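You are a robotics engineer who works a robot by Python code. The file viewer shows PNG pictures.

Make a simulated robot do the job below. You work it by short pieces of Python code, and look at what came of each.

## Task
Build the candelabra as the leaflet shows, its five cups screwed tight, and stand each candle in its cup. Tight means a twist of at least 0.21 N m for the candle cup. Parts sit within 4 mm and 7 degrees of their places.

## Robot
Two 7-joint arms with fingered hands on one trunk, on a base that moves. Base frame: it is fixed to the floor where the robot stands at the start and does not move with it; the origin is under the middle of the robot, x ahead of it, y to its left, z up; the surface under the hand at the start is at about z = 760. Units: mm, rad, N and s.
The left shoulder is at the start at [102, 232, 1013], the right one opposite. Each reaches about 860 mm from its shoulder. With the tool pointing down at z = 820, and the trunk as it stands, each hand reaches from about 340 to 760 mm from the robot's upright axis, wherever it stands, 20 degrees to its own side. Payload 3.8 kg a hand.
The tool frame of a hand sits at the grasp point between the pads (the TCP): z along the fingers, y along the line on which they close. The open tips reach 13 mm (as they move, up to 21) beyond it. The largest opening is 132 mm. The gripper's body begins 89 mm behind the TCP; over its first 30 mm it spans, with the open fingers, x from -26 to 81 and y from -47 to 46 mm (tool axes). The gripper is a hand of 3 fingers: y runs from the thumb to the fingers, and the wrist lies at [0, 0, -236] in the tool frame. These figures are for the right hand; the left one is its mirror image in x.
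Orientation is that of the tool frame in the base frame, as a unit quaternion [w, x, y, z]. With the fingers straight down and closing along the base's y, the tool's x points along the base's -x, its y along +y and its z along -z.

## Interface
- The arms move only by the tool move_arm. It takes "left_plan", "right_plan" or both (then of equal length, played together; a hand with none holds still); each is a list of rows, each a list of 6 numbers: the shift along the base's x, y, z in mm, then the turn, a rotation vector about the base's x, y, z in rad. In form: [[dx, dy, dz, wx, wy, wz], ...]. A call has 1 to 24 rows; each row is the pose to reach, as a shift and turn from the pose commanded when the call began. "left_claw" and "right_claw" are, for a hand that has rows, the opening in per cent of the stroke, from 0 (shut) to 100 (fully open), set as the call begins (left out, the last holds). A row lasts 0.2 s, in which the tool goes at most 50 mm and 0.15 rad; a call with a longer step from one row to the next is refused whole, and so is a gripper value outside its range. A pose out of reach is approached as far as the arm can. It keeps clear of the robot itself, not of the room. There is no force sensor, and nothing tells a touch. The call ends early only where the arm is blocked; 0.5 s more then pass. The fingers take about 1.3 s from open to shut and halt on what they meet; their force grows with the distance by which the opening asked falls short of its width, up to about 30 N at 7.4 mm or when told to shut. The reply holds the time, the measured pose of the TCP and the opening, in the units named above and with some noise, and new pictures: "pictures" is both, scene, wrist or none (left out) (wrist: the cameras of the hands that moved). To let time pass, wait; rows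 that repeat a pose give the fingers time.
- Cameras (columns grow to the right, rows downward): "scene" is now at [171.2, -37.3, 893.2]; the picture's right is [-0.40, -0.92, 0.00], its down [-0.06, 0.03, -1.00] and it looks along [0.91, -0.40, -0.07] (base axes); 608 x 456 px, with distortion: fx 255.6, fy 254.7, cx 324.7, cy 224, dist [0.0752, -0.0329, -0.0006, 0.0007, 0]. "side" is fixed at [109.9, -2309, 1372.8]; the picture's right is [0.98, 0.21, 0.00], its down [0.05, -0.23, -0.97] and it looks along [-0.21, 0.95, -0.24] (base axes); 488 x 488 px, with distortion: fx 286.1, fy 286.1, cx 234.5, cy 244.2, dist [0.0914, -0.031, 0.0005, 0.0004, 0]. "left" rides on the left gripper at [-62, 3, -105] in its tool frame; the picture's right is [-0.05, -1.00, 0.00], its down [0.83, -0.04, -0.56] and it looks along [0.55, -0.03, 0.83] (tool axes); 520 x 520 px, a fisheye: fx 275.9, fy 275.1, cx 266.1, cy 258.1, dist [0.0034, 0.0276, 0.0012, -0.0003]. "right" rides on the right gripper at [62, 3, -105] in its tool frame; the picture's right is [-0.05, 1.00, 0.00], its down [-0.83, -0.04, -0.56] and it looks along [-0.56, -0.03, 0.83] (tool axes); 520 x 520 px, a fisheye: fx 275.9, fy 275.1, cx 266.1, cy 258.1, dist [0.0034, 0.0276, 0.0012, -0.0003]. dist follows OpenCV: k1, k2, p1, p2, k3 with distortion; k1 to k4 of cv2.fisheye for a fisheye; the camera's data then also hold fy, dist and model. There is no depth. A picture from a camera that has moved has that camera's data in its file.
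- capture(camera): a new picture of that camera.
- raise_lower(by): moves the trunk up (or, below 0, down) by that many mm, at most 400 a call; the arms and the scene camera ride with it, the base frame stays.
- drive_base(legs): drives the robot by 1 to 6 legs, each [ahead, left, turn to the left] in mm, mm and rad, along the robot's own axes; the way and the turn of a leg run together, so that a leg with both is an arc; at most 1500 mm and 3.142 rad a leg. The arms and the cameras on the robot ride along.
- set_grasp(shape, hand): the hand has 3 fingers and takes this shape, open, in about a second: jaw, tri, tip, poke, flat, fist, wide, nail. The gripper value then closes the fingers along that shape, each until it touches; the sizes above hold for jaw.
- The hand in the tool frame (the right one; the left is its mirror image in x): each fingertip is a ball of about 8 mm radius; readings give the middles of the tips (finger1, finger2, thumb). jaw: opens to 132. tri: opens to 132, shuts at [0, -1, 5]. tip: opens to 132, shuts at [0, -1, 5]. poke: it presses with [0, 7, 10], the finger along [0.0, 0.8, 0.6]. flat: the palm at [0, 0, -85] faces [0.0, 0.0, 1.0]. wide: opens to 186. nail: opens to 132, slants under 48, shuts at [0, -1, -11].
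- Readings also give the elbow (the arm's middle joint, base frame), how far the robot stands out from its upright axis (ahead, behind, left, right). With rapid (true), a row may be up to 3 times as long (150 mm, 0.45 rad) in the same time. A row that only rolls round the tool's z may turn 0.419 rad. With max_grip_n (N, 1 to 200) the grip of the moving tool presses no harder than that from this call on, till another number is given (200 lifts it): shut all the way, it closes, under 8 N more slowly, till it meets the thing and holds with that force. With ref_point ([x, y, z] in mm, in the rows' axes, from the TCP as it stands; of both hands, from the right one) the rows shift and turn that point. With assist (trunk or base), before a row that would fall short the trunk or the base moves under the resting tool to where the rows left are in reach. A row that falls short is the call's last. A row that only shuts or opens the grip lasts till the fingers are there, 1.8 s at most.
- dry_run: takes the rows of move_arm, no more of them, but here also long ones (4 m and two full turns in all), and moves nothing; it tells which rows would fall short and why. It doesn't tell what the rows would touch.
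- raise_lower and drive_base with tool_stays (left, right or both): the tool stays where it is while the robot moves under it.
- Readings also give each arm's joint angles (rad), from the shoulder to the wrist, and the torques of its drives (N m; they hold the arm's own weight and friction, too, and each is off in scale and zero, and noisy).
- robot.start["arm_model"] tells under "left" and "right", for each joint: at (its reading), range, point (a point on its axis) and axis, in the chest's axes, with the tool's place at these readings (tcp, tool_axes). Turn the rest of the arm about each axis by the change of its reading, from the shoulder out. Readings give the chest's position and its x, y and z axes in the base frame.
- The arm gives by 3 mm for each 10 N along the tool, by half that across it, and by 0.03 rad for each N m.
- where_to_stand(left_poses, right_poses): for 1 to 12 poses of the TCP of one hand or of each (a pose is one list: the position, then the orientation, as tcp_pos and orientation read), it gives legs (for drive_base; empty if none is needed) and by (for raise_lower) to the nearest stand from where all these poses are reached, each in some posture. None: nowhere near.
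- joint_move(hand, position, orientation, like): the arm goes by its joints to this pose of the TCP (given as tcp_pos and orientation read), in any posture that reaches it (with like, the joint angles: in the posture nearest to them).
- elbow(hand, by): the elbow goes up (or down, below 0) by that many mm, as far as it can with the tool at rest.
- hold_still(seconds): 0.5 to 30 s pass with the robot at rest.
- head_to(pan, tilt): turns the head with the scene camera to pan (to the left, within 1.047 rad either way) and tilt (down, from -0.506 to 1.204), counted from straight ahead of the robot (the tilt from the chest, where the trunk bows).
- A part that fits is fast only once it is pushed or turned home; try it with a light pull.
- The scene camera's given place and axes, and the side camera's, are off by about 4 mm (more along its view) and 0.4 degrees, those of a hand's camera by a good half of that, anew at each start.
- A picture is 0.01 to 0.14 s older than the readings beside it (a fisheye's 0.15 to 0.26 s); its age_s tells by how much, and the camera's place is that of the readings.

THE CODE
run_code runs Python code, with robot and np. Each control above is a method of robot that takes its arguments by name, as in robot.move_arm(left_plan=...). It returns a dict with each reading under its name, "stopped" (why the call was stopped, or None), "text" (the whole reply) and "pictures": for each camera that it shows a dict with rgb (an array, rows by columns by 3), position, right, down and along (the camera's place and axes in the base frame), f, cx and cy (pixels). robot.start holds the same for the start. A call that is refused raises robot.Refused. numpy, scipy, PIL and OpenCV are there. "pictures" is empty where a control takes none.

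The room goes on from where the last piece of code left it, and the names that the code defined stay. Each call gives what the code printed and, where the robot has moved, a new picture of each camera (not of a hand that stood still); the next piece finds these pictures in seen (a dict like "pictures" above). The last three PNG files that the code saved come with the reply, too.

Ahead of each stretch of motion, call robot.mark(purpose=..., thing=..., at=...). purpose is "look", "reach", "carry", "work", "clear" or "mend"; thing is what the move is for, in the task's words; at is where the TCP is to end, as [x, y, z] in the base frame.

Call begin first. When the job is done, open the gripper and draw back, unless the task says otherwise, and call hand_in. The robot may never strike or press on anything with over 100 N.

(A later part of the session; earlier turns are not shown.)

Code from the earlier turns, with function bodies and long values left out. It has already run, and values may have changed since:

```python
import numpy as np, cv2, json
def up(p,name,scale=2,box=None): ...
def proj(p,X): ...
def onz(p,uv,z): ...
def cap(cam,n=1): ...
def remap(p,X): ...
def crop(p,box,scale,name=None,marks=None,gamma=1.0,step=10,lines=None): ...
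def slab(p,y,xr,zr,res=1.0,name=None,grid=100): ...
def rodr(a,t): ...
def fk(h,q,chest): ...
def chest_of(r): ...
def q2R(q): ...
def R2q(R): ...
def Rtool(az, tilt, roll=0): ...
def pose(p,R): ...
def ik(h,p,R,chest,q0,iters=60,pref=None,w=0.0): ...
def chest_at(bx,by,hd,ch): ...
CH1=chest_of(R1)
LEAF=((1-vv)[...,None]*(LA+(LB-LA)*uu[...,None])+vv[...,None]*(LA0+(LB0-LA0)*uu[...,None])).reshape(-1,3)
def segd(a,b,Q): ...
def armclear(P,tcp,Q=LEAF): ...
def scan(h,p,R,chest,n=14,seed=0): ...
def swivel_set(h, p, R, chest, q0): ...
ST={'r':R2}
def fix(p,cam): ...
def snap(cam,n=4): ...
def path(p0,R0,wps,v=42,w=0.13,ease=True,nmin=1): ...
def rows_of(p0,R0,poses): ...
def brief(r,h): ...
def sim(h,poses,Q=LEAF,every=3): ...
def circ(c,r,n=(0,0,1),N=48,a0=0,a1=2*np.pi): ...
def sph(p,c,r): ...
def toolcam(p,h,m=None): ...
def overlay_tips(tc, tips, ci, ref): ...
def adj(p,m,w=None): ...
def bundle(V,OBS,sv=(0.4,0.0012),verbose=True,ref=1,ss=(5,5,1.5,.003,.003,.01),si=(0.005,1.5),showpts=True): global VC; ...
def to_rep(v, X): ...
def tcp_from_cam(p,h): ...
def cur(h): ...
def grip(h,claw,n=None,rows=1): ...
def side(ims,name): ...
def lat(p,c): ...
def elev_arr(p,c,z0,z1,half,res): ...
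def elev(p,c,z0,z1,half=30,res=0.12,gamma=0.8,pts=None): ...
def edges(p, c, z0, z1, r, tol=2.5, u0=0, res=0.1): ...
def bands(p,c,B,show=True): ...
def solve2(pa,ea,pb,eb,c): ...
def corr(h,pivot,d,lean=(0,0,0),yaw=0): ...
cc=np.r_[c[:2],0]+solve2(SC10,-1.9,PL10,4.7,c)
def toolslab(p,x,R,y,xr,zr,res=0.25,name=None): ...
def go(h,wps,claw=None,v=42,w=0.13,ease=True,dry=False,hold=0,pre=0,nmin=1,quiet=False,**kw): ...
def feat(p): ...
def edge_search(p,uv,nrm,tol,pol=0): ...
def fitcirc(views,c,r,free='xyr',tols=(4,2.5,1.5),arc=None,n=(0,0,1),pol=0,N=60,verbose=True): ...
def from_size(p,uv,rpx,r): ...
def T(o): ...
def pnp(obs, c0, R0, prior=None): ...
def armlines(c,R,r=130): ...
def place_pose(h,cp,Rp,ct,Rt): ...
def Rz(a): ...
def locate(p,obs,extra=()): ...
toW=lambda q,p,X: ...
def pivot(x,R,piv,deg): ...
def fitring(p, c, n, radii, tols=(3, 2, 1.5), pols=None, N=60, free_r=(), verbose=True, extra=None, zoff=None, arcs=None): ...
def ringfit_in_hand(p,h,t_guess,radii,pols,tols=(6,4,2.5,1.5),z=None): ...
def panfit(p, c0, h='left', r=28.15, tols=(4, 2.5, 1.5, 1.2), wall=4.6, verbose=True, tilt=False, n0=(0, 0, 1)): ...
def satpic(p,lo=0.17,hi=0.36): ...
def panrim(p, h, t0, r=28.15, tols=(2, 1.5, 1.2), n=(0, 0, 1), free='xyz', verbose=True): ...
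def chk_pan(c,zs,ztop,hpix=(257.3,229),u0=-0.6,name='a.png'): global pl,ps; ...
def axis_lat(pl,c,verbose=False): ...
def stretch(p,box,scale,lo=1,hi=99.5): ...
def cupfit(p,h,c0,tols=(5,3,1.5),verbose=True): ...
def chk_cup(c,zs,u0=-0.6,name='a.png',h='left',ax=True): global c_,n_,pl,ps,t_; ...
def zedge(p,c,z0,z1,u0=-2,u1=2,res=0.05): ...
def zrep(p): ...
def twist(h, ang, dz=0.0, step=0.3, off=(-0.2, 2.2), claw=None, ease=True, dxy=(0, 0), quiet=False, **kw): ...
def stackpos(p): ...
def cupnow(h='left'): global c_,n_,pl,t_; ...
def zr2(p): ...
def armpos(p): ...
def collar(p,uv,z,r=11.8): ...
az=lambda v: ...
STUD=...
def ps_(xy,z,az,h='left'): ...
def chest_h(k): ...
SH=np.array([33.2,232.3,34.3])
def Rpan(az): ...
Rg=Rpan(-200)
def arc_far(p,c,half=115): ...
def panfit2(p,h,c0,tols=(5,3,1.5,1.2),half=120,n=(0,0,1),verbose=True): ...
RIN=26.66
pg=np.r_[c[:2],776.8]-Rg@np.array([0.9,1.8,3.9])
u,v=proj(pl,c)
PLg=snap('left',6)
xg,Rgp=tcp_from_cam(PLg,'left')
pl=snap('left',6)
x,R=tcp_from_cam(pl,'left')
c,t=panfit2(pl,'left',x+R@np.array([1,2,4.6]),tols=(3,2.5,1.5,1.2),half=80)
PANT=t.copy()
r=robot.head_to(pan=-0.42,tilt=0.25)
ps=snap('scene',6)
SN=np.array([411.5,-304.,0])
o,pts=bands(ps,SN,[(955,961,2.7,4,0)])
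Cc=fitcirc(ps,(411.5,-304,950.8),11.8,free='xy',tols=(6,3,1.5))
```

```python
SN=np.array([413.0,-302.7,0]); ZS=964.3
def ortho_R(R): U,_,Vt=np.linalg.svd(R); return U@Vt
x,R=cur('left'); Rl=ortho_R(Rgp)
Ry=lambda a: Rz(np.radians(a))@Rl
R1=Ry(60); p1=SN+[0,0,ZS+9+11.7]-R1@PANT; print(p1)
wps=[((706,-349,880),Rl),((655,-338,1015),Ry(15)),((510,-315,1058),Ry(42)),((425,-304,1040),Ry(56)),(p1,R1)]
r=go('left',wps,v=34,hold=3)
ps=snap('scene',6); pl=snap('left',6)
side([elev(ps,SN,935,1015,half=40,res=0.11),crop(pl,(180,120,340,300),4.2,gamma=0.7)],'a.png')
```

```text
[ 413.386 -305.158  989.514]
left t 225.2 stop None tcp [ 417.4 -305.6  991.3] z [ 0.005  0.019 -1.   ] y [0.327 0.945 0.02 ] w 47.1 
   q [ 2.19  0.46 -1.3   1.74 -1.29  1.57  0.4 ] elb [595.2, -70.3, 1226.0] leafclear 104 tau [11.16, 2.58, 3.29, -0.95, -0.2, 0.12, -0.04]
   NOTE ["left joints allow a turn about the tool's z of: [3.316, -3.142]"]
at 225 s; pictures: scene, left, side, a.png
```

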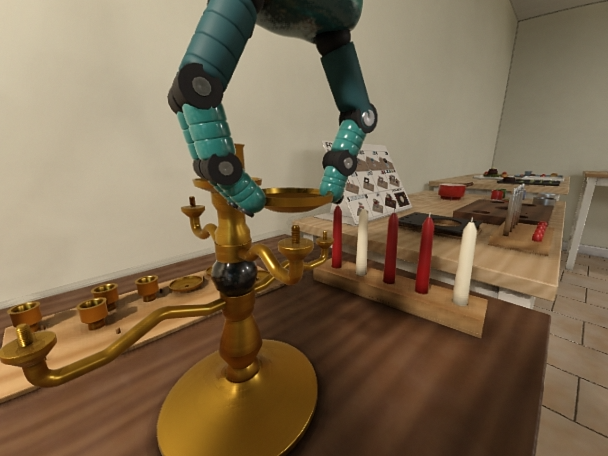

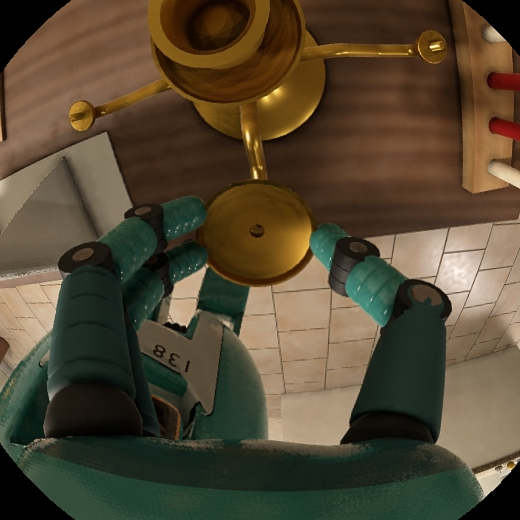

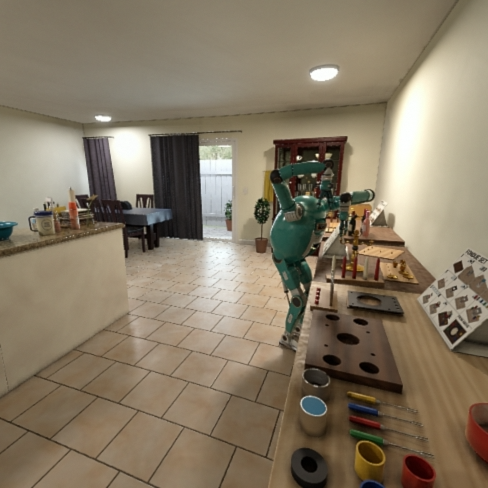

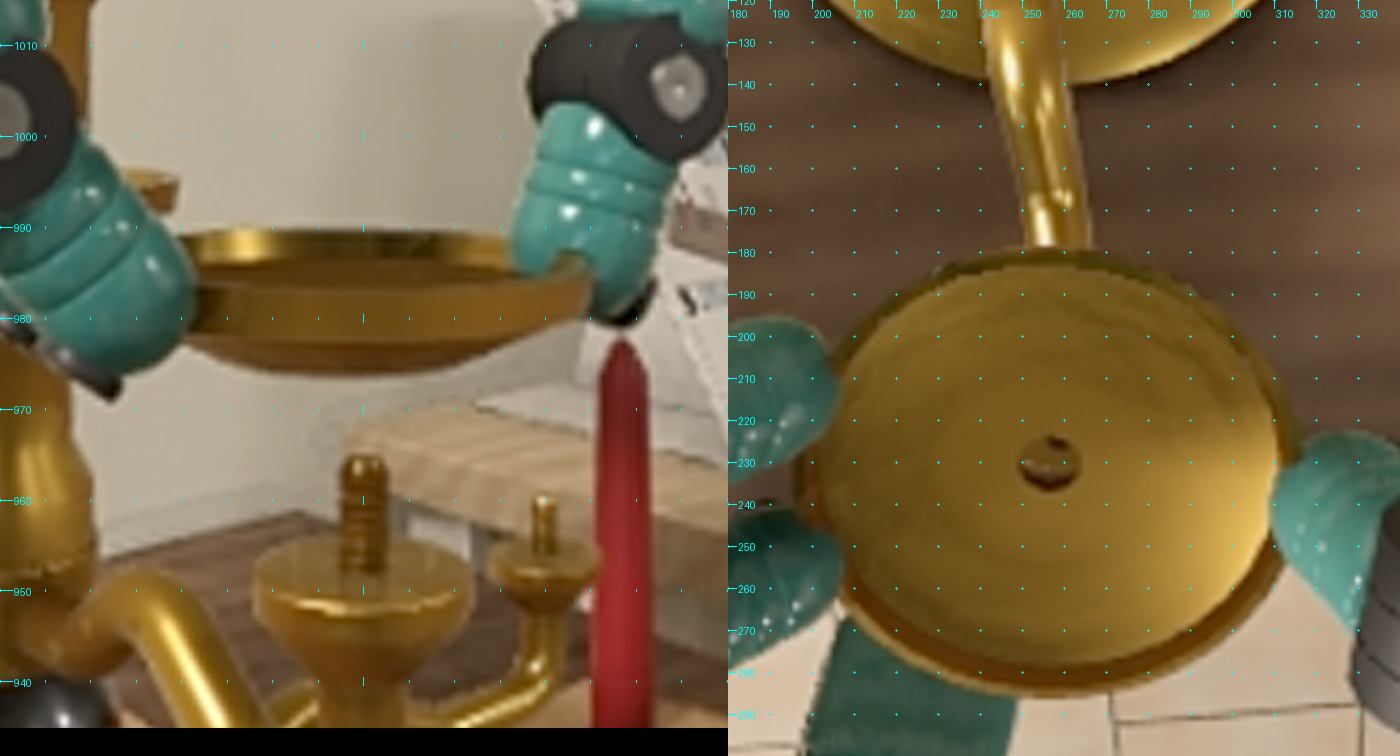

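```python
x,R=tcp_from_cam(pl,'left'); c,t=panfit2(pl,'left',x+R@PANT,tols=(3,2.5,1.5,1.2),half=80); print('pan scene lat',lat(ps,SN)@(c-SN))
Ry=lambda a: Rz(a)@Rl
R1=Ry(59); p1=SN+[0,0,ZS+5+11.7]-R1@PANT; print(p1,R1[:,1])
r=go('left',[(p1,R1)],w=0.145,hold=2)
ps=snap('scene',8); pl=snap('left',8)
side([elev(ps,SN,935,1015,half=40,res=0.11),crop(pl,(180,120,340,300),4.2,gamma=0.7)],'a.png')
```

```text
circle [ 416.18 -303.51  988.     26.66] med res 0.22
  pan in tool [1.62 0.94 3.8 ]
pan scene lat -1.8470152601802068
[ 415.288 -303.677  985.514] [-0.626  0.779  0.015]
left t 227.3 stop None tcp [ 414.  -303.7  985.4] z [-0.01   0.011 -1.   ] y [-0.631  0.775  0.015] w 46.5 
   q [ 2.24  0.48 -1.38  1.76 -1.24  1.47  1.4 ] elb [589.8, -63.6, 1243.6] leafclear 110 tau [11.75, 2.75, 3.25, -0.93, -0.18, 0.04, -0.03]
   NOTE ["left joints allow a turn about the tool's z of: [4.363, -2.269]"]
at 227 s; pictures: scene, left, side, a.png
```

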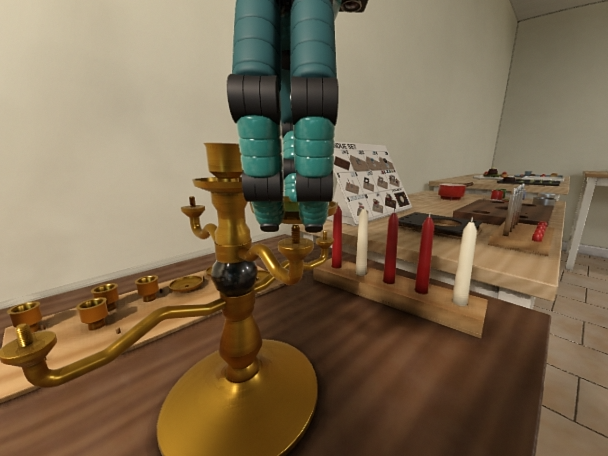

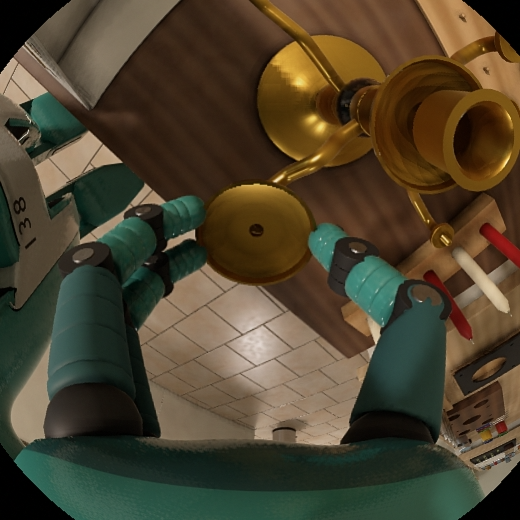

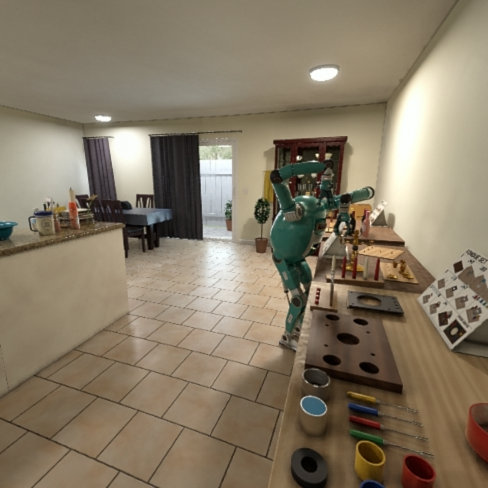

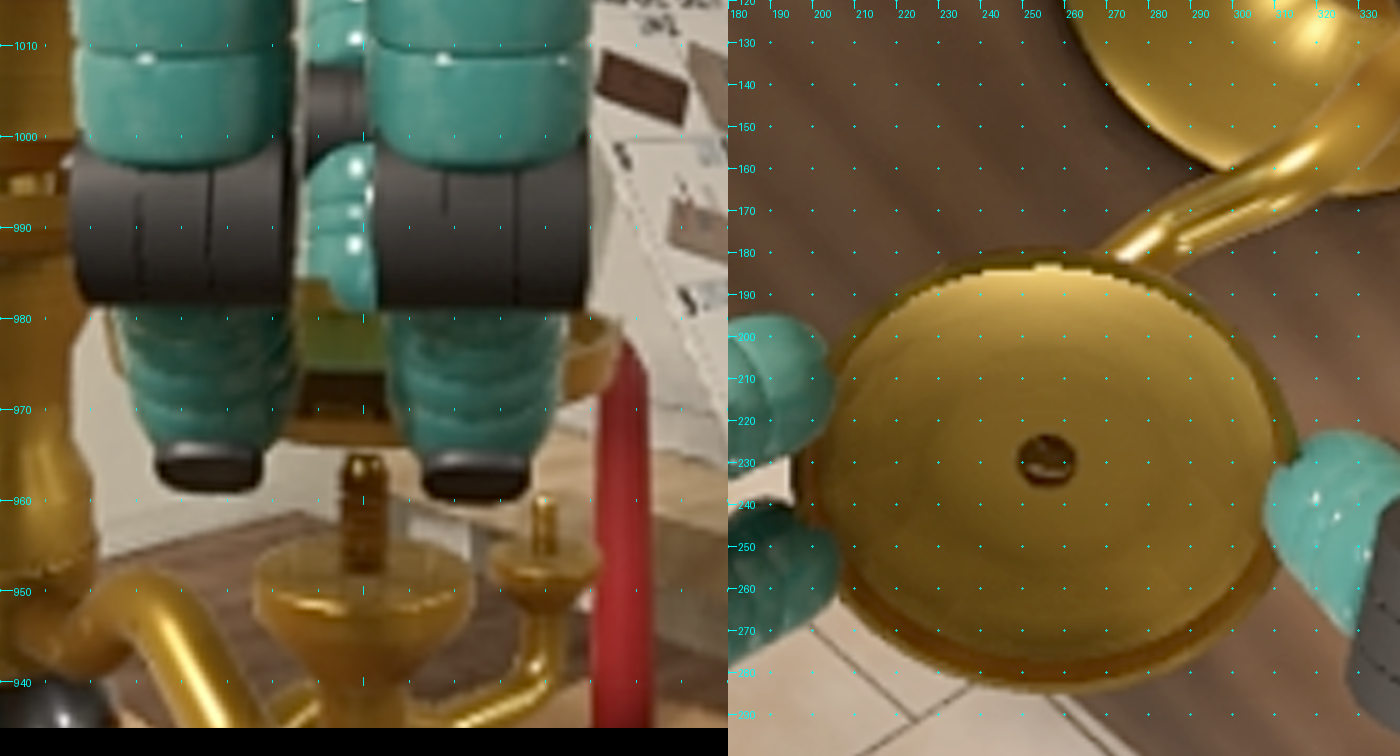

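```python
pl=snap('left',20); x,R=tcp_from_cam(pl,'left')
o,pts=bands(ps,SN,[(955,961,2.7,1.5,0),(976.5,979,27.8,2,0)])
def holefit(p,h='left',uv=(256,229.7),zt=13.3):
    x,R=tcp_from_cam(p,h); H=fitcirc(p,onz(p,uv,(x+R@np.array([0,0,zt]))[2]),3.5,free='xy',tols=(2,1.2),N=30,pol=1); print('hole tool',((H[:3]-x)@R).round(2)); return H[:3]
H=holefit(pl); print('hole lat',lat(pl,SN)@(H-SN),'scene lat',lat(ps,SN)@(H-SN))
# centre cup and foot as references
Cc=fitcirc(pl,onz(pl,(487,139),1018),12.47,free='xy',tols=(8,4,2),pol=1); Cc=fitcirc(pl,Cc[:3],12.47,free='xyz',tols=(2,1.5),pol=1)
Cf=fitcirc(pl,(501,-317,766.3),77.5,free='xyz',tols=(8,4,1.5))
u,v=proj(pl,H); qs=stretch(pl,(u-6,v-5,u+6,v+5),1)
side([crop(qs,(u-13,v-13,u+13,v+13),20,step=5,lines=[circ(H,3.5),(circ(np.r_[H[:2],963.5],2.7),1),(circ(np.r_[H[:2],951.5],12),2)]),crop(pl,(250,20,520,220),2.6,lines=[circ(Cc[:3],12.47),circ(Cf[:3],77.5)])],'a.png')
```

```text
scene lat [-0.75 -0.66  0.  ] z958:0.09(r2.7) z978:0.57(r28.9)
circle [ 410.9  -301.99  970.46    3.5 ] med res 0.09
hole tool [ 1.31  2.12 13.34]
hole lat 1.859593072479818 scene lat 1.1003991291301378
circle [ 501.03 -315.8  1018.     12.47] med res 0.26
circle [ 502.8  -317.45 1014.82   12.47] med res 0.4
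circle [ 500.55 -314.89  765.6    77.5 ] med res 0.1
at 227 s; pictures: a.png
```

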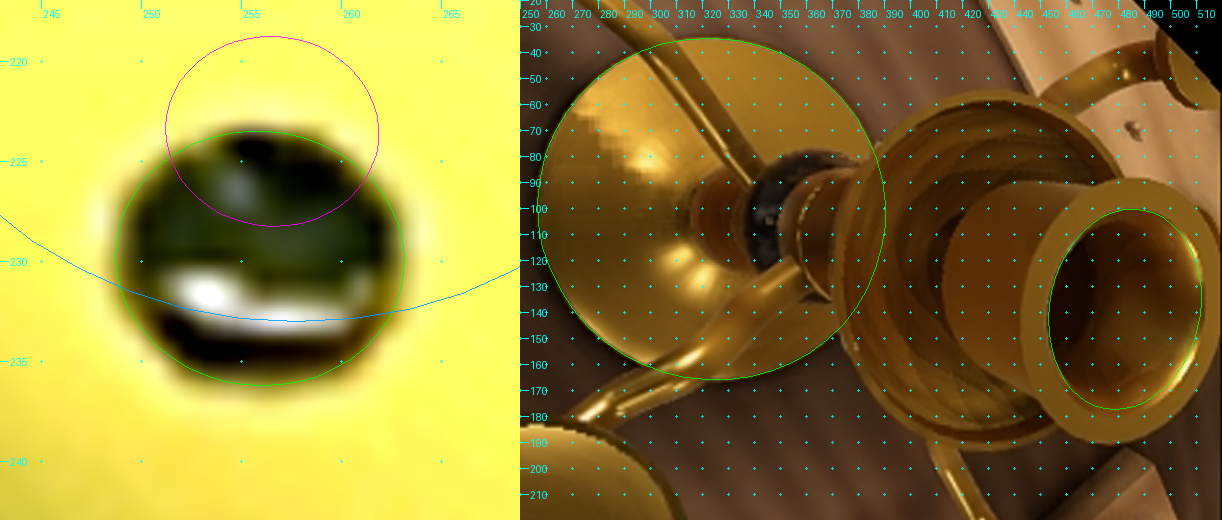

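```python
def chk_pan2(c,zs,name='a.png',uv=(256,229.7),u0=0,h='left'):
    global ps,pl,H
    ps=snap('scene',8); pl=snap(h,14); x,R=tcp_from_cam(pl,h)
    H=holefit(pl,h,uv); u,v=proj(pl,H); qs=stretch(pl,(u-6,v-5,u+6,v+5),1)
    side([elev(ps,c,zs-25,zs+35,half=36,res=0.11),crop(qs,(u-13,v-13,u+13,v+13),20,step=5,lines=[circ(H,3.5),(circ(np.r_[H[:2],zs],2.7),1),(circ(np.r_[H[:2],zs-12],12),2)])],name)
    print('tcp',x.round(2))
d=solve2(ps,0,pl,-0.3,SN); x,R=cur('left')
r=go('left',[(x+d+[0,0,-3.3],R)],v=2.5)
chk_pan2(SN,963.0)
```

```text
left t 228.0 stop None tcp [ 414.1 -303.5  982.5] z [-0.01   0.016 -1.   ] y [-0.629  0.777  0.018] w 46.5 
   q [ 2.24  0.48 -1.38  1.76 -1.24  1.47  1.4 ] elb [591.1, -65.1, 1241.0] leafclear 110 tau [11.07, 2.79, 3.09, -0.89, -0.24, -0.01, 0.0]
   NOTE ["left joints allow a turn about the tool's z of: [4.363, -2.269]"]
circle [ 410.63 -301.12  968.31    3.5 ] med res 0.09
hole tool [ 1.29  2.14 13.34]
tcp [ 413.12 -302.17  981.61]
at 228 s; pictures: scene, side, a.png
```

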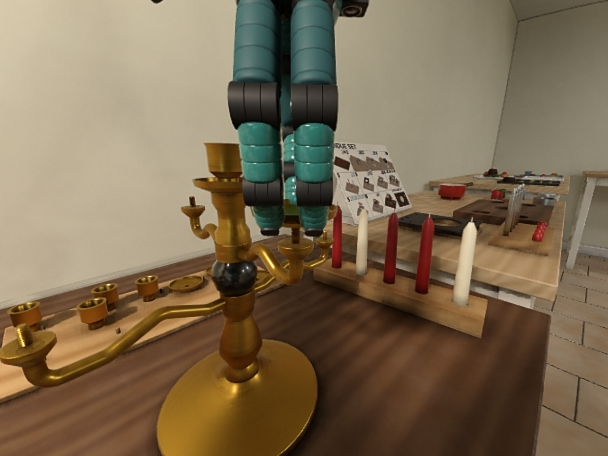

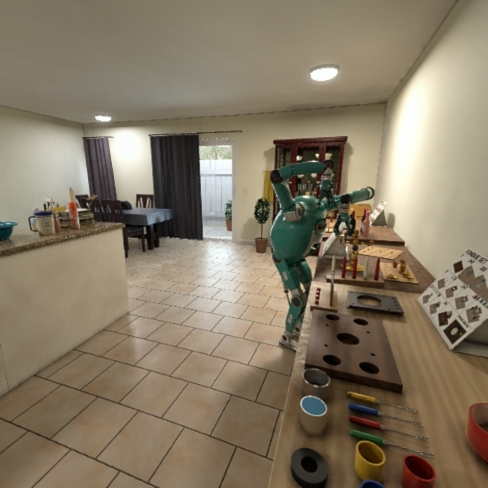

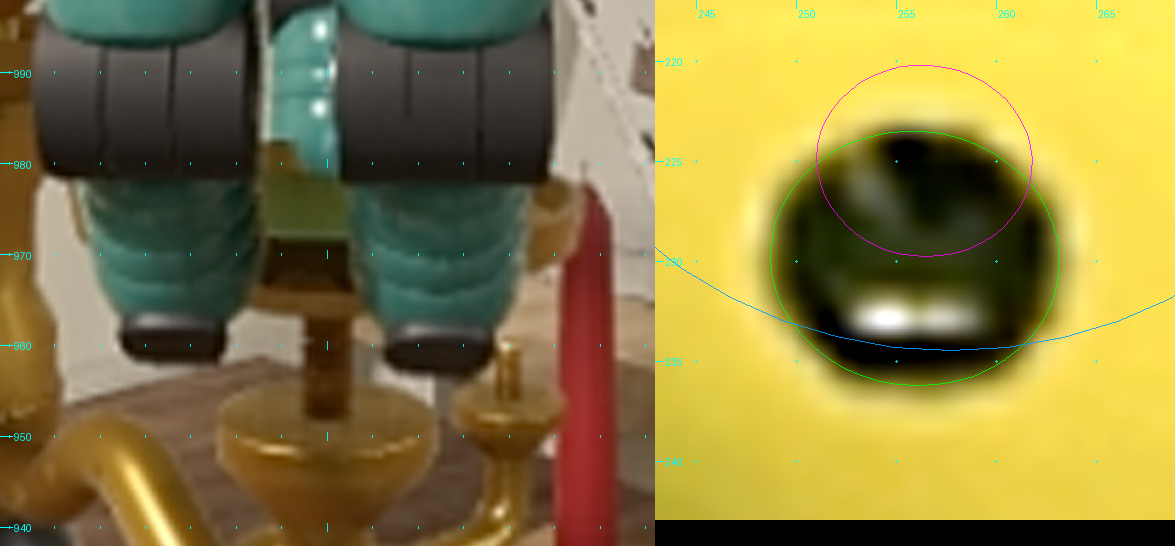

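```python
d=solve2(ps,0,pl,-0.4,SN); x,R=cur('left')
r=go('left',[(x+d+[0,0,-1.5],R),(x+d+[0,0,-6.5],R)],v=2.2)
chk_pan2(SN,963.0)
```

```text
left t 229.1 stop None tcp [ 415.1 -304.2  975.9] z [-0.011  0.013 -1.   ] y [-0.629  0.777  0.017] w 46.5 
   q [ 2.23  0.48 -1.39  1.77 -1.25  1.46  1.4 ] elb [590.6, -68.0, 1238.4] leafclear 108 tau [10.98, 2.93, 2.92, -0.66, -0.28, 0.13, 0.0]
   NOTE ["left joints allow a turn about the tool's z of: [4.363, -2.269]"]
circle [ 412.19 -302.75  961.44    3.5 ] med res 0.29
hole tool [ 1.5   2.1  13.34]
tcp [ 414.82 -303.6   974.74]
at 229 s; pictures: scene, left, side, a.png
```

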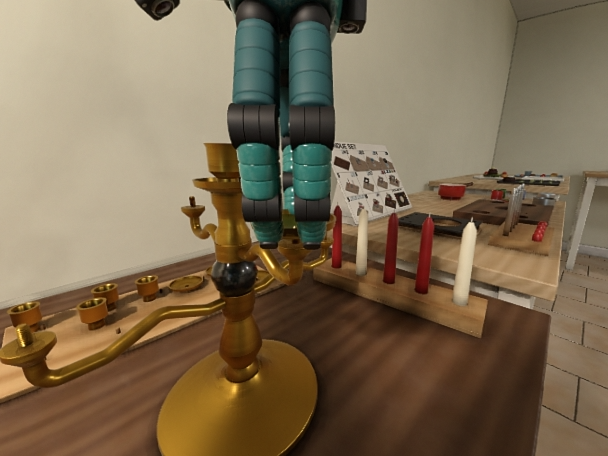

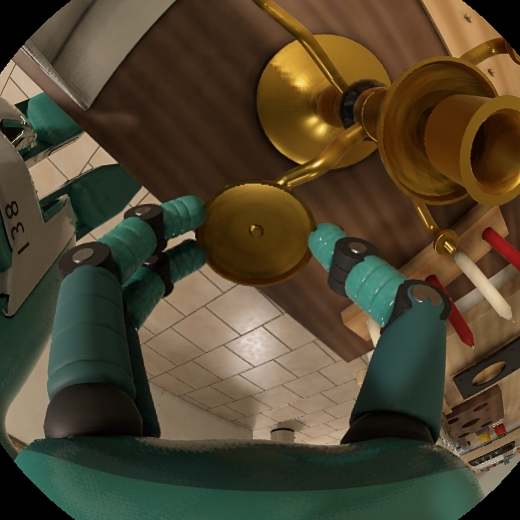

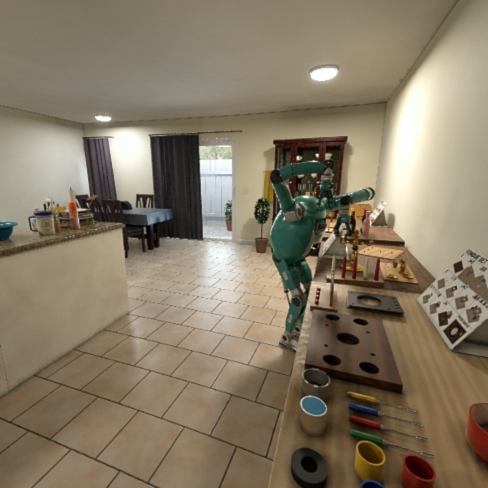

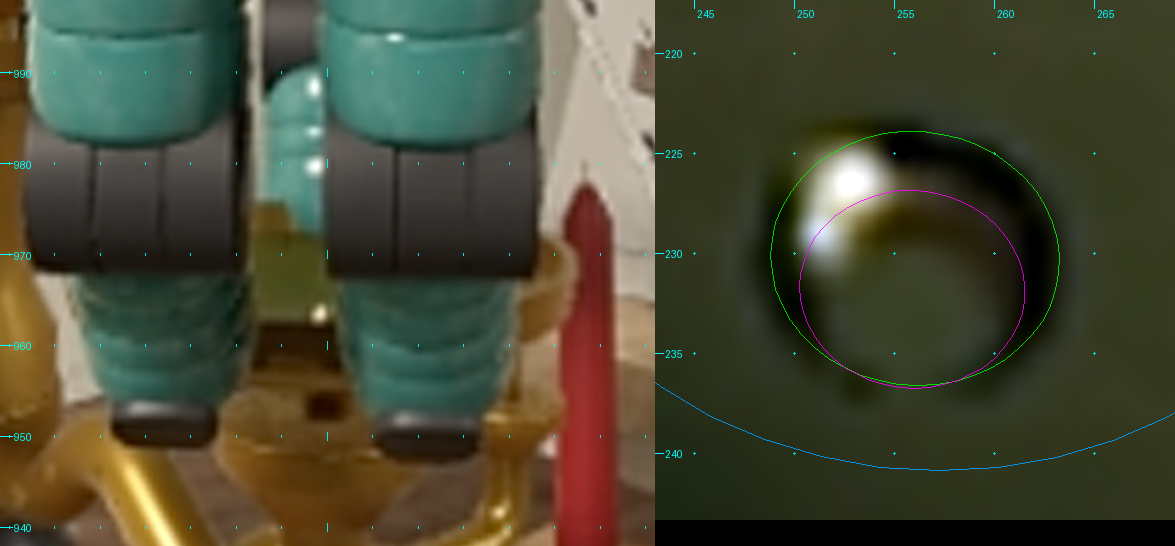

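```python
d=solve2(ps,0.6,pl,0,SN); x,R=cur('left')
r=go('left',[(x+d+[0,0,-7.0],R)],v=3.5)
robot.mark(purpose='clear',thing='drip pan',at=[415,-304,1065])
r=grip('left',48)
pl=snap('left',6); x,R=tcp_from_cam(pl,'left')
c,t=panfit2(pl,'left',x+R@PANT,tols=(3,2.5,1.5,1.2))
r=go('left',[(x+[0,0,25],R),(x+[0,-5,100],Rtool(-140,0,180))],v=30)
ps=snap('scene',6)
side([elev(ps,SN,935,990,half=36,res=0.1),crop(pl,(180,165,340,300),4,gamma=0.7)],'a.png')
```

```text
left t 230.1 stop None tcp [ 412.9 -303.5  968.9] z [-0.011  0.013 -1.   ] y [-0.629  0.777  0.017] w 46.3 
   q [ 2.22  0.47 -1.4   1.77 -1.27  1.45  1.41] elb [595.4, -66.7, 1230.6] leafclear 107 tau [10.58, 3.16, 2.77, -0.28, -0.23, -0.06, -0.01]
   NOTE ["left joints allow a turn about the tool's z of: [4.363, -2.269]"]
left t 231.3 stop None tcp [ 413.  -303.5  968.4] z [-0.01   0.016 -1.   ] y [-0.629  0.777  0.018] w 62.6 
   q [ 2.22  0.47 -1.4   1.77 -1.27  1.45  1.41] elb [595.4, -66.7, 1230.6] leafclear 107 tau [11.36, 2.85, 3.26, -0.73, -0.15, 0.05, -0.01]
   NOTE ["left joints allow a turn about the tool's z of: [4.363, -2.269]"]
   tips [[-11.7, 38.5, 5.3], [11.6, 39.6, 5.9], [-0.4, -40.4, 4.2]]
circle [ 411.49 -301.    965.92   26.66] med res 0.27
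  pan in tool [0.03 2.91 1.02]
left t 232.7 stop None tcp [ 412.7 -310.2 1066.5] z [-0.001 -0.004 -1.   ] y [-0.641  0.767 -0.003] w 62.7 
   q [ 2.36  0.5  -1.28  1.65 -1.13  1.6   1.36] elb [577.1, -55.4, 1280.5] leafclear 122 tau [11.11, 3.18, 3.01, -1.53, -0.17, 0.11, -0.03]
   NOTE ["left joints allow a turn about the tool's z of: [4.363, -2.094]"]
at 233 s; pictures: scene, left, side, a.png
```

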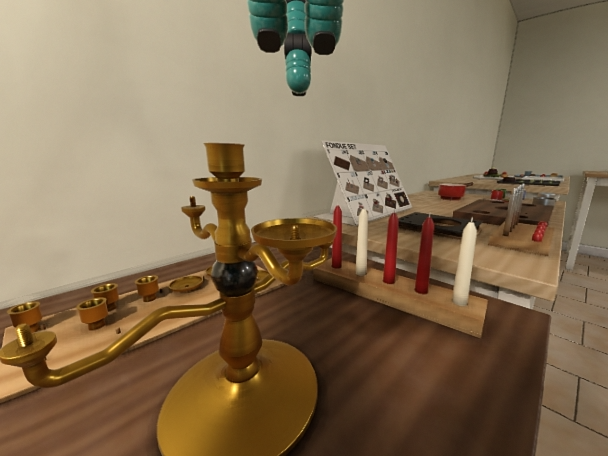

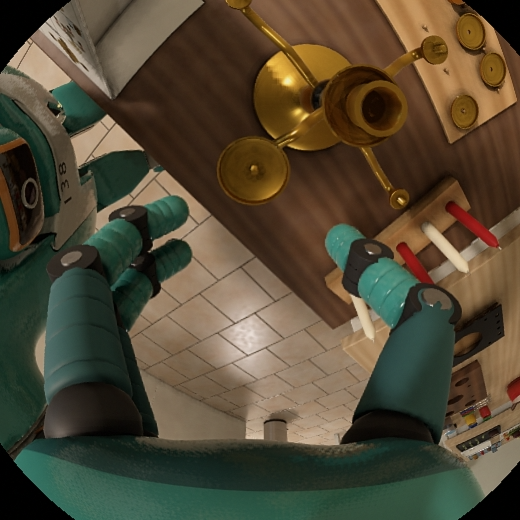

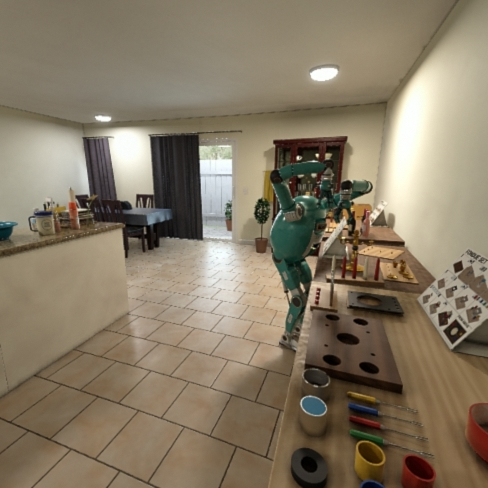

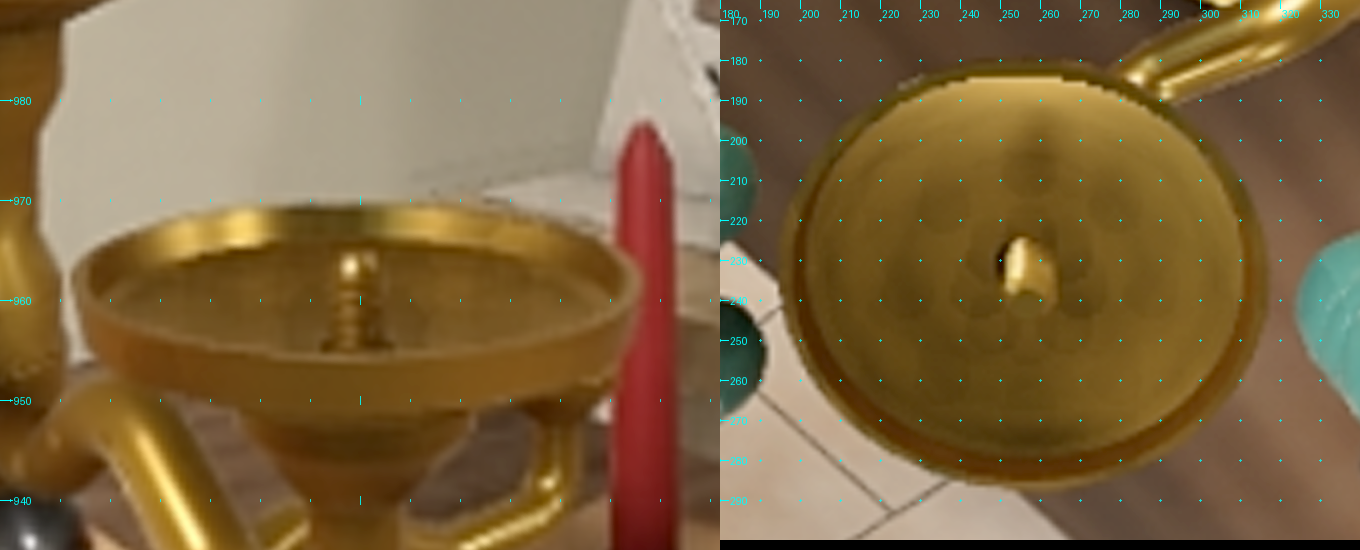

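```python
PSc=snap('scene',6); PLc=snap('left',6); PRc=snap('right',6)
B=np.array([119,-463.]); hB=-0.2
chB=chest_at(B[0],B[1],hB,CH1)
print('shoulder',(chB[0]+chB[1]@SH).round())
q=np.array(ST['r']['left_joint angles'])
for nm,p,az_ in [('p5',(685,-494,782),-100),('p4',(775,-472,782),-100),('p3',(772,-402,782),-100),('c1',(824,-211,797),-60),('LL',(517,-188,917),-45),('LL',(517,-188,950),-45),('LR',(486,-448,917),-95),('SF',(590,-332,967),-70),('over',(500,-317,1060),-70)]:
    s=scan('left',p,Rtool(az_,0,180),chB,n=6)
    print(nm,[(np.round(a,2).tolist(),b[3].round().tolist(),round(armclear(b,np.array(p,float)))) for a,b in s[:2]])
```

```text
shoulder [ 235. -250. 1144.]
p5 [([1.75, 0.69, -1.51, 1.34, -1.58, 1.29, 1.05], [560.0, -235.0, 1100.0], 112), ([1.63, 0.67, -1.29, 1.34, 1.41, -1.42, -2.1], [554.0, -229.0, 1066.0], 95)]
p4 [([1.78, 0.55, -1.54, 0.81, -1.44, 1.3, 0.65], [557.0, -281.0, 1094.0], 137), ([1.63, 0.52, -1.14, 0.8, 1.34, -1.47, -2.5], [551.0, -277.0, 1056.0], 124)]
p3 [([1.74, 0.77, -1.54, 1.04, -1.46, 1.27, 0.66], [558.0, -211.0, 1103.0], 98), ([1.58, 0.73, -1.18, 1.04, 1.41, -1.44, -2.49], [551.0, -205.0, 1061.0], 76)]
c1 [([1.64, 0.98, -1.47, 0.78, -1.39, 1.32, 0.87], [542.0, -140.0, 1103.0], 58), ([1.43, 0.89, -0.83, 0.78, 1.26, -1.53, -2.29], [534.0, -141.0, 1053.0], 25)]
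LL [([1.1, 1.93, -0.76, 2.36, -1.36, 1.32, 1.81], [343.0, 45.0, 1221.0], 53), ([0.46, 1.91, -0.1, 2.32, -1.35, 1.34, 1.81], [342.0, 46.0, 1216.0], 53)]
LL [([0.97, 1.97, -0.54, 2.33, -1.25, 1.38, 1.78], [334.0, 43.0, 1235.0], 56), ([0.11, 1.88, 0.38, 2.28, -1.29, 1.46, 1.8], [337.0, 50.0, 1210.0], 56)]
LR [([2.01, 1.02, -1.46, 2.26, -1.44, 1.38, 1.77], [541.0, -159.0, 1206.0], 134), ([1.9, 1.0, -1.33, 2.26, 1.67, -1.48, -1.36], [545.0, -156.0, 1178.0], 115)]
SF [([1.92, 1.39, -1.34, 2.07, -1.33, 1.52, 1.65], [484.0, -52.0, 1211.0], 124), ([1.79, 1.37, -1.17, 2.06, 1.78, -1.6, -1.47], [489.0, -51.0, 1189.0], 108)]
over [([2.07, 1.52, -1.13, 2.27, -1.05, 1.69, 1.83], [447.0, -27.0, 1245.0], 155), ([1.96, 1.5, -1.0, 2.27, 2.08, -1.74, -1.29], [455.0, -28.0, 1232.0], 144)]
at 233 s; pictures: none, as the robot has not moved
```

```python
def drive_to(bx,by,hd,**kw):
    x0,y0,h0=ST['r']['robot x, y, heading']; D=np.array([bx-x0,by-y0]); dl=hd-h0; a=h0+dl/2; s=np.sinc(dl/2/np.pi)
    leg=[float((D[0]*np.cos(a)+D[1]*np.sin(a))/s),float((-D[0]*np.sin(a)+D[1]*np.cos(a))/s),float(dl)]; print(leg)
    r=robot.drive_base(legs=[leg],**kw); ST['r']=r; print(r['stopped'],r['robot x, y, heading'],r['time_s']); return r
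robot.mark(purpose='reach',thing='drip pan',at=[685,-494,782])
r=drive_to(B[0],B[1],hB)
print(r['text'])
```

```text
[111.01105014984523, -411.0233254657131, 0.34900000000000003]
stopped in leg 1: the robot was blocked (the scanner: something stands in the base's way); the commanded pose is now the measured one [117.4, -388.6, -0.253] 240.2
time_s: 240.2
left_tcp_pos: [432.0, -573.7, 1068.8]
left_orientation: [-0.002, -0.475, 0.88, -0.001]
left_width: 62.7
left_shape: jaw
left_fingertips: [[-11.7, 38.5, 5.3], [11.6, 39.6, 5.9], [-0.4, -40.4, 4.2]]
left_joint angles: [2.358, 0.503, -1.279, 1.651, -1.126, 1.599, 1.363]
left_joint torques: [10.85, 3.51, 2.92, -1.41, -0.18, 0.06, 0.0]
left_elbow: [516.9, -286.1, 1279.9]
right_tcp_pos: [345.8, -763.7, 1191.1]
right_orientation: [0.0, 0.128, 0.992, 0.0]
right_width: 131.9
right_shape: jaw
right_fingertips: [[12.8, 73.5, 4.6], [-12.6, 73.5, 4.7], [0.0, -74.9, 4.4]]
right_joint angles: [0.646, 2.449, 0.223, 1.895, -0.593, 1.702, 2.135]
right_joint torques: [5.64, 6.52, 5.62, -4.55, 0.01, 0.01, 0.07]
right_elbow: [63.9, -837.7, 1364.4]
trunk travel left (down, up): [-420.0, 62.0]
robot x, y, heading: [117.4, -388.6, -0.253]
stands out: [433.0, 280.0, 298.0, 528.0]
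chest position: [142.6, -394.3, 1122.7]
chest axes: [[0.9043, -0.2355, -0.3562], [0.252, 0.9677, 0.0], [0.3447, -0.0897, 0.9344]]
head pan, tilt: [-0.419, 0.25]
stopped in leg 1: the robot was blocked (the scanner: something stands in the base's way); the commanded pose is now the measured one
at 240 s; pictures: scene, right, left, side
```

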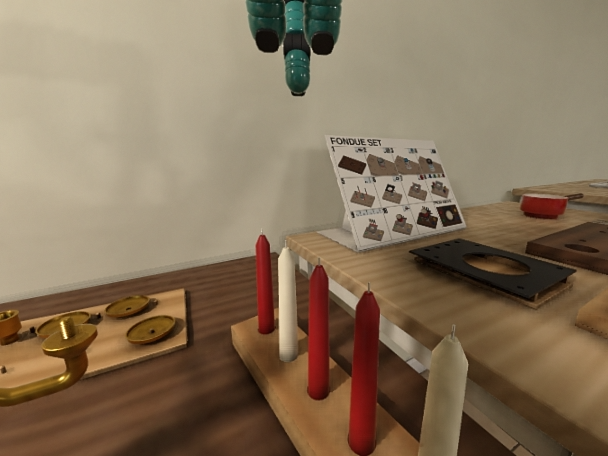

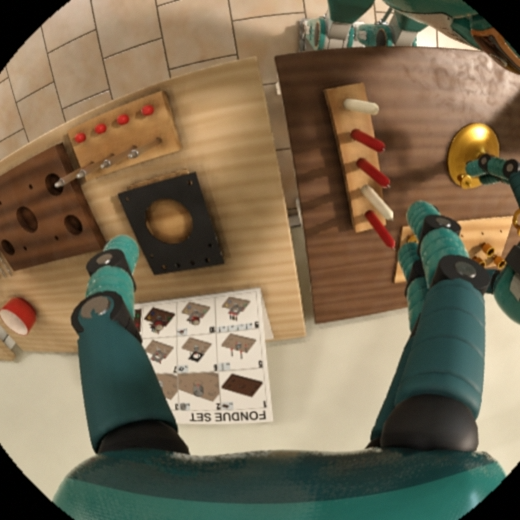

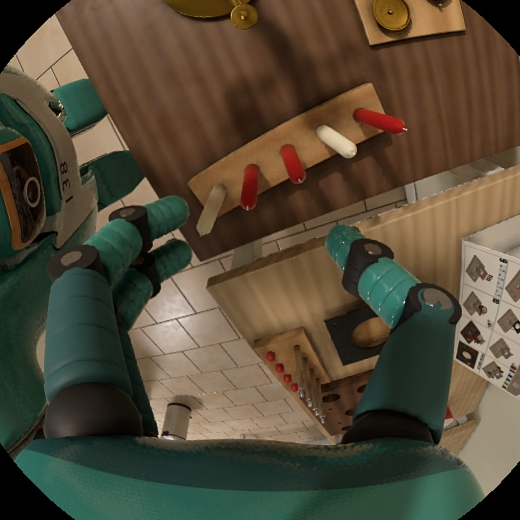

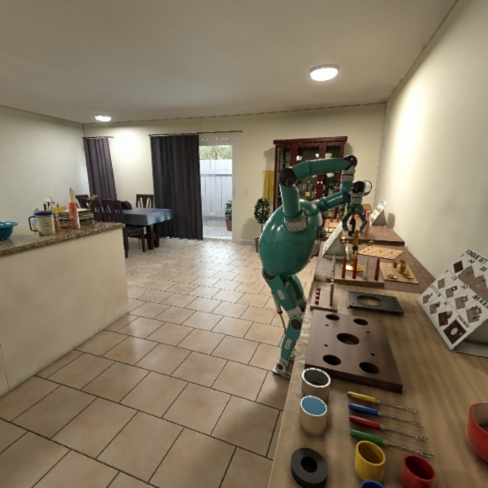

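```python
def ringpts(c,r,z): return circ(np.r_[c[:2],z],r,N=12)
CAND=np.vstack([ringpts(cc,16,1018),ringpts(cc,28,990),ringpts(SN,28,964),ringpts(STUD['SF'],28,964),ringpts(STUD['LR'],28,914),ringpts(STUD['LL'],28,914)])
Q2=np.vstack([LEAF,CAND])
def dry(h,poses):
    p0,R0=cur(h); rr=robot.dry_run(**{h+'_plan':rows_of(p0,R0,[(np.array(p,float),R) for p,R in poses])}); print(rr['text'].split('left fingertips')[0].split('right fingertips')[0])
Lz=lambda az: Rtool(az,0,180)
dry('left',[((600,-520,1000),Lz(-120)),((775,-472,900),Lz(-110)),((775,-472,782),Lz(-110))])
dry('left',[((520,-400,1060),Lz(-100)),((517,-188,1050),Lz(-50)),((517,-188,917),Lz(-45)),((517,-188,935),Lz(0)),((517,-188,935),Lz(-90)),((517,-188,935),Lz(-170)),((517,-188,935),Lz(-250)),((517,-188,935),Lz(-300))])
ch=chest_of(ST['r']); print((ch[0]+ch[1]@SH).round())
```

```text
every row is in reach

every row is in reach

[ 243. -180. 1143.]
at 240 s; pictures: scene, side
```

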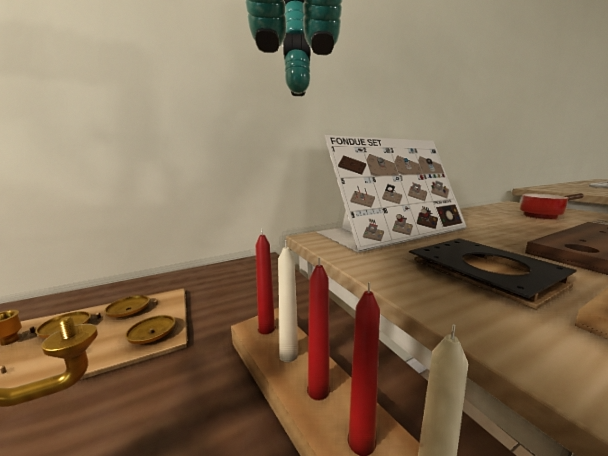

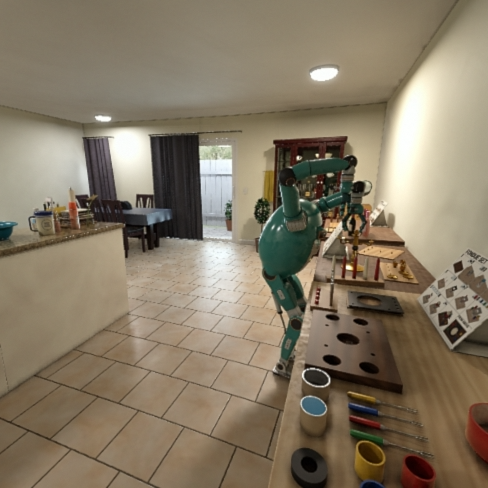

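```python
PSd=snap('scene',6); PLd=snap('left',6); PRd=snap('right',6)
r=robot.head_to(pan=0.22,tilt=0.3); ST['r']=r
ps=snap('scene',8); print(ps['position'],ps['along'])
up(ps,'a.png',2)
# from the hand camera
e=collar(PLd,(245,15),900.5); c5_,t=panfit2(PLd,'left',onz(PLd,(392,13),777))
side([elev(ps,STUD['LR']*[1,1,0],880,930,half=22,res=0.1),elev(ps,STUD['SF']*[1,1,0],930,980,half=22,res=0.1),elev(ps,cc,975,1025,half=32,res=0.1)],'b.png')
```

```text
[ 312.432 -423.583 1003.816] [ 0.954 -0.032 -0.298]
circle [ 488.81 -446.05  900.5    11.8 ] med res 0.19
circle [ 680.66 -489.43  783.2    26.66] med res 0.05
  pan in tool [-207.1  -159.92  283.52]
at 242 s; pictures: scene, side, a.png, b.png
```

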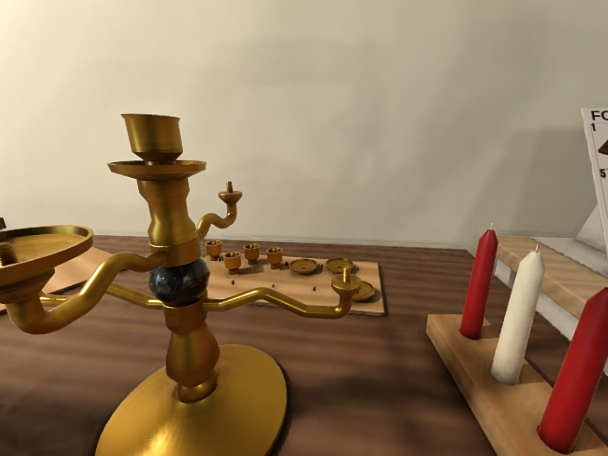

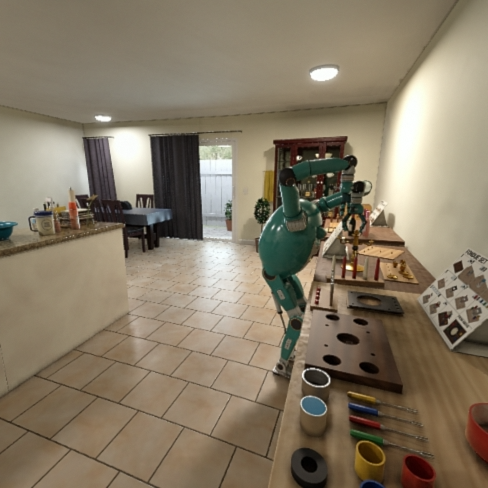

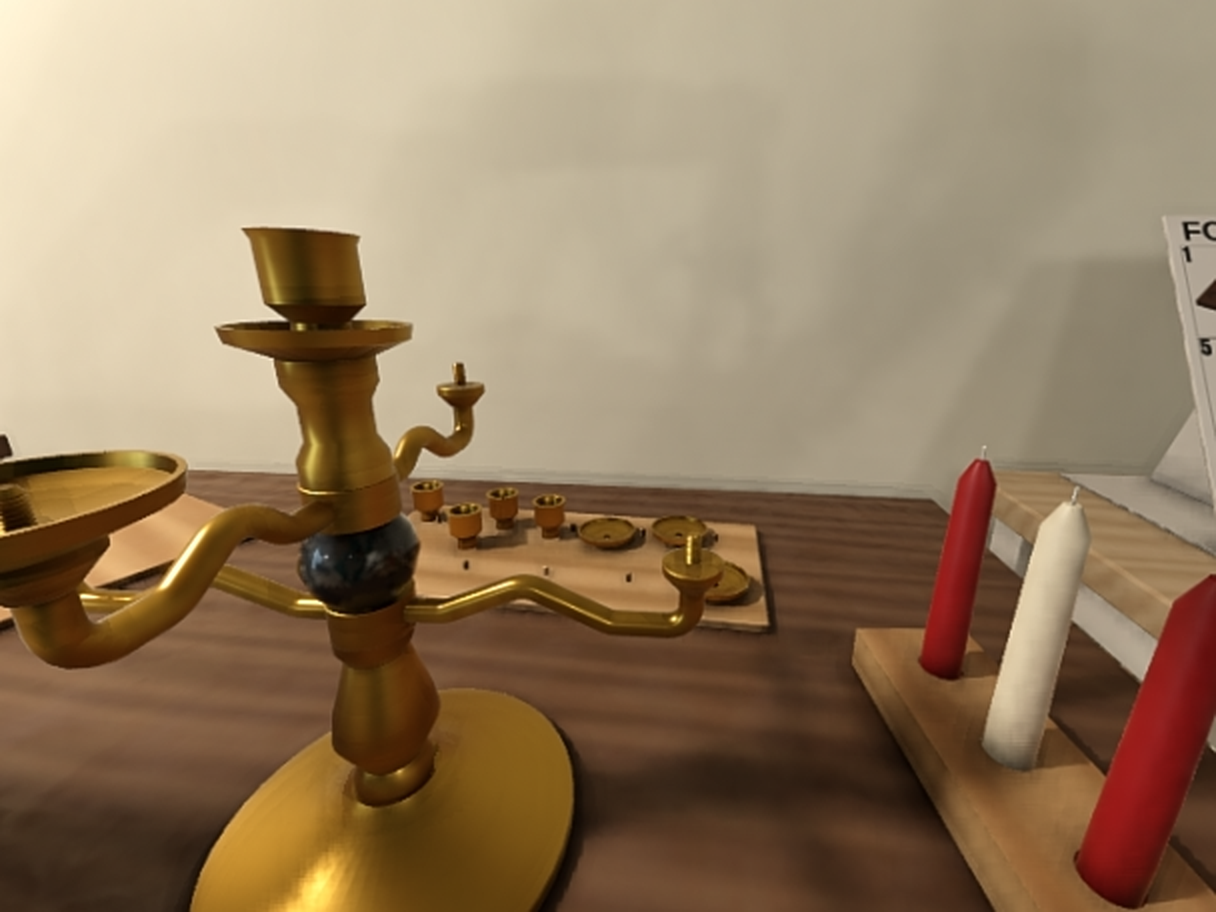

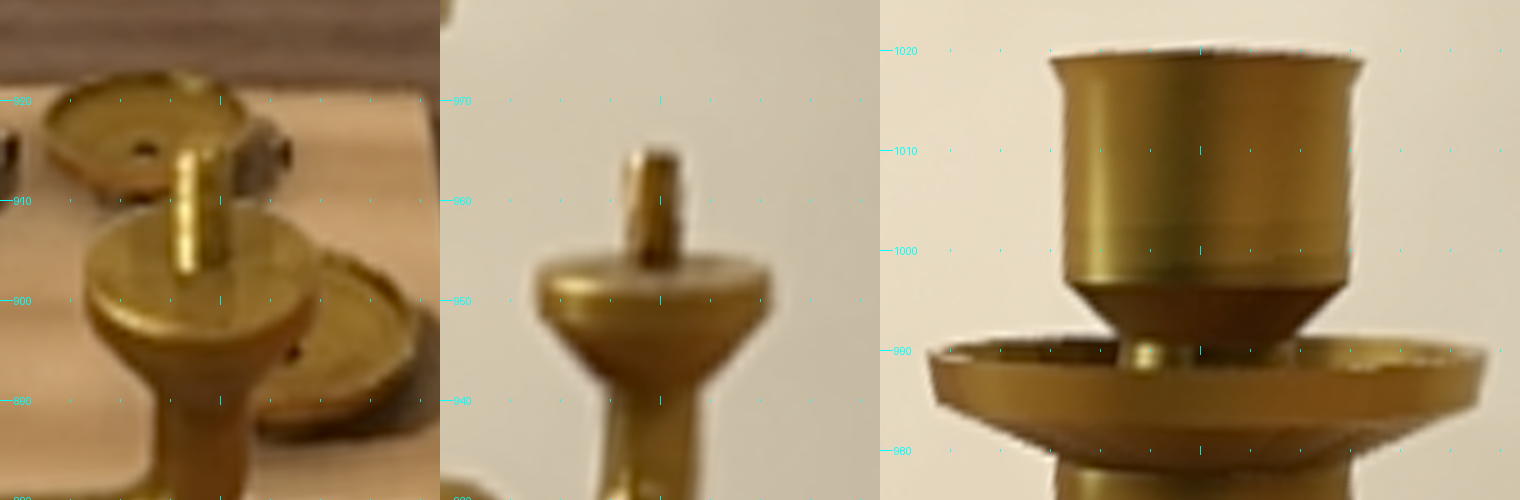

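```python
STUD['LR']=np.array([488.5,-446.3,901.]); STUD['SF']=np.array([590,-331.5,951.5])
x,R=cur('left'); Rg=Rpan(-140); pg=np.array([685,-492,777.])-Rg@np.array([0.9,1.8,5.0])
wps=[((590,-520,1020),Rtool(-130,0,180)),((675,-495,920),Rg),(pg+[0,0,42],Rg)]
poses=path(x,R,wps+[(pg,Rg)],36,0.14); sim('left',poses,Q=Q2,every=2)
```

```text
0 [ 451. -567. 1066.] [ 2.34  0.53 -1.29  1.64 -1.14  1.61  1.31] elb [ 521. -277. 1277.] clr 179 err 0.0 0.0
2 [ 515. -545. 1053.] [ 2.26  0.61 -1.31  1.58 -1.2   1.63  1.1 ] elb [ 538. -248. 1260.] clr 169 err 0.0 0.0
4 [ 576. -524. 1028.] [ 2.18  0.67 -1.34  1.5  -1.26  1.63  0.89] elb [ 550. -228. 1238.] clr 154 err 0.0 0.0
6 [ 631. -508.  989.] [ 2.1   0.68 -1.38  1.39 -1.33  1.6   0.65] elb [ 558. -219. 1211.] clr 139 err 0.0 0.0
8 [ 670. -496.  934.] [ 2.    0.65 -1.42  1.27 -1.4   1.54  0.45] elb [ 564. -220. 1179.] clr 119 err 0.0 0.0
10 [ 684. -493.  867.] [ 1.91  0.61 -1.46  1.21 -1.46  1.45  0.38] elb [ 566. -226. 1142.] clr 97 err 0.0 0.0
12 [ 687. -493.  798.] [ 1.81  0.55 -1.5   1.14 -1.52  1.35  0.35] elb [ 564. -234. 1104.] clr 61 err 0.0 0.0
13 [ 687. -493.  782.] [ 1.79  0.53 -1.51  1.12 -1.53  1.32  0.34] elb [ 563. -236. 1095.] clr 50 err 0.0 0.0
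at 242 s; pictures: none, as the robot has not moved
```

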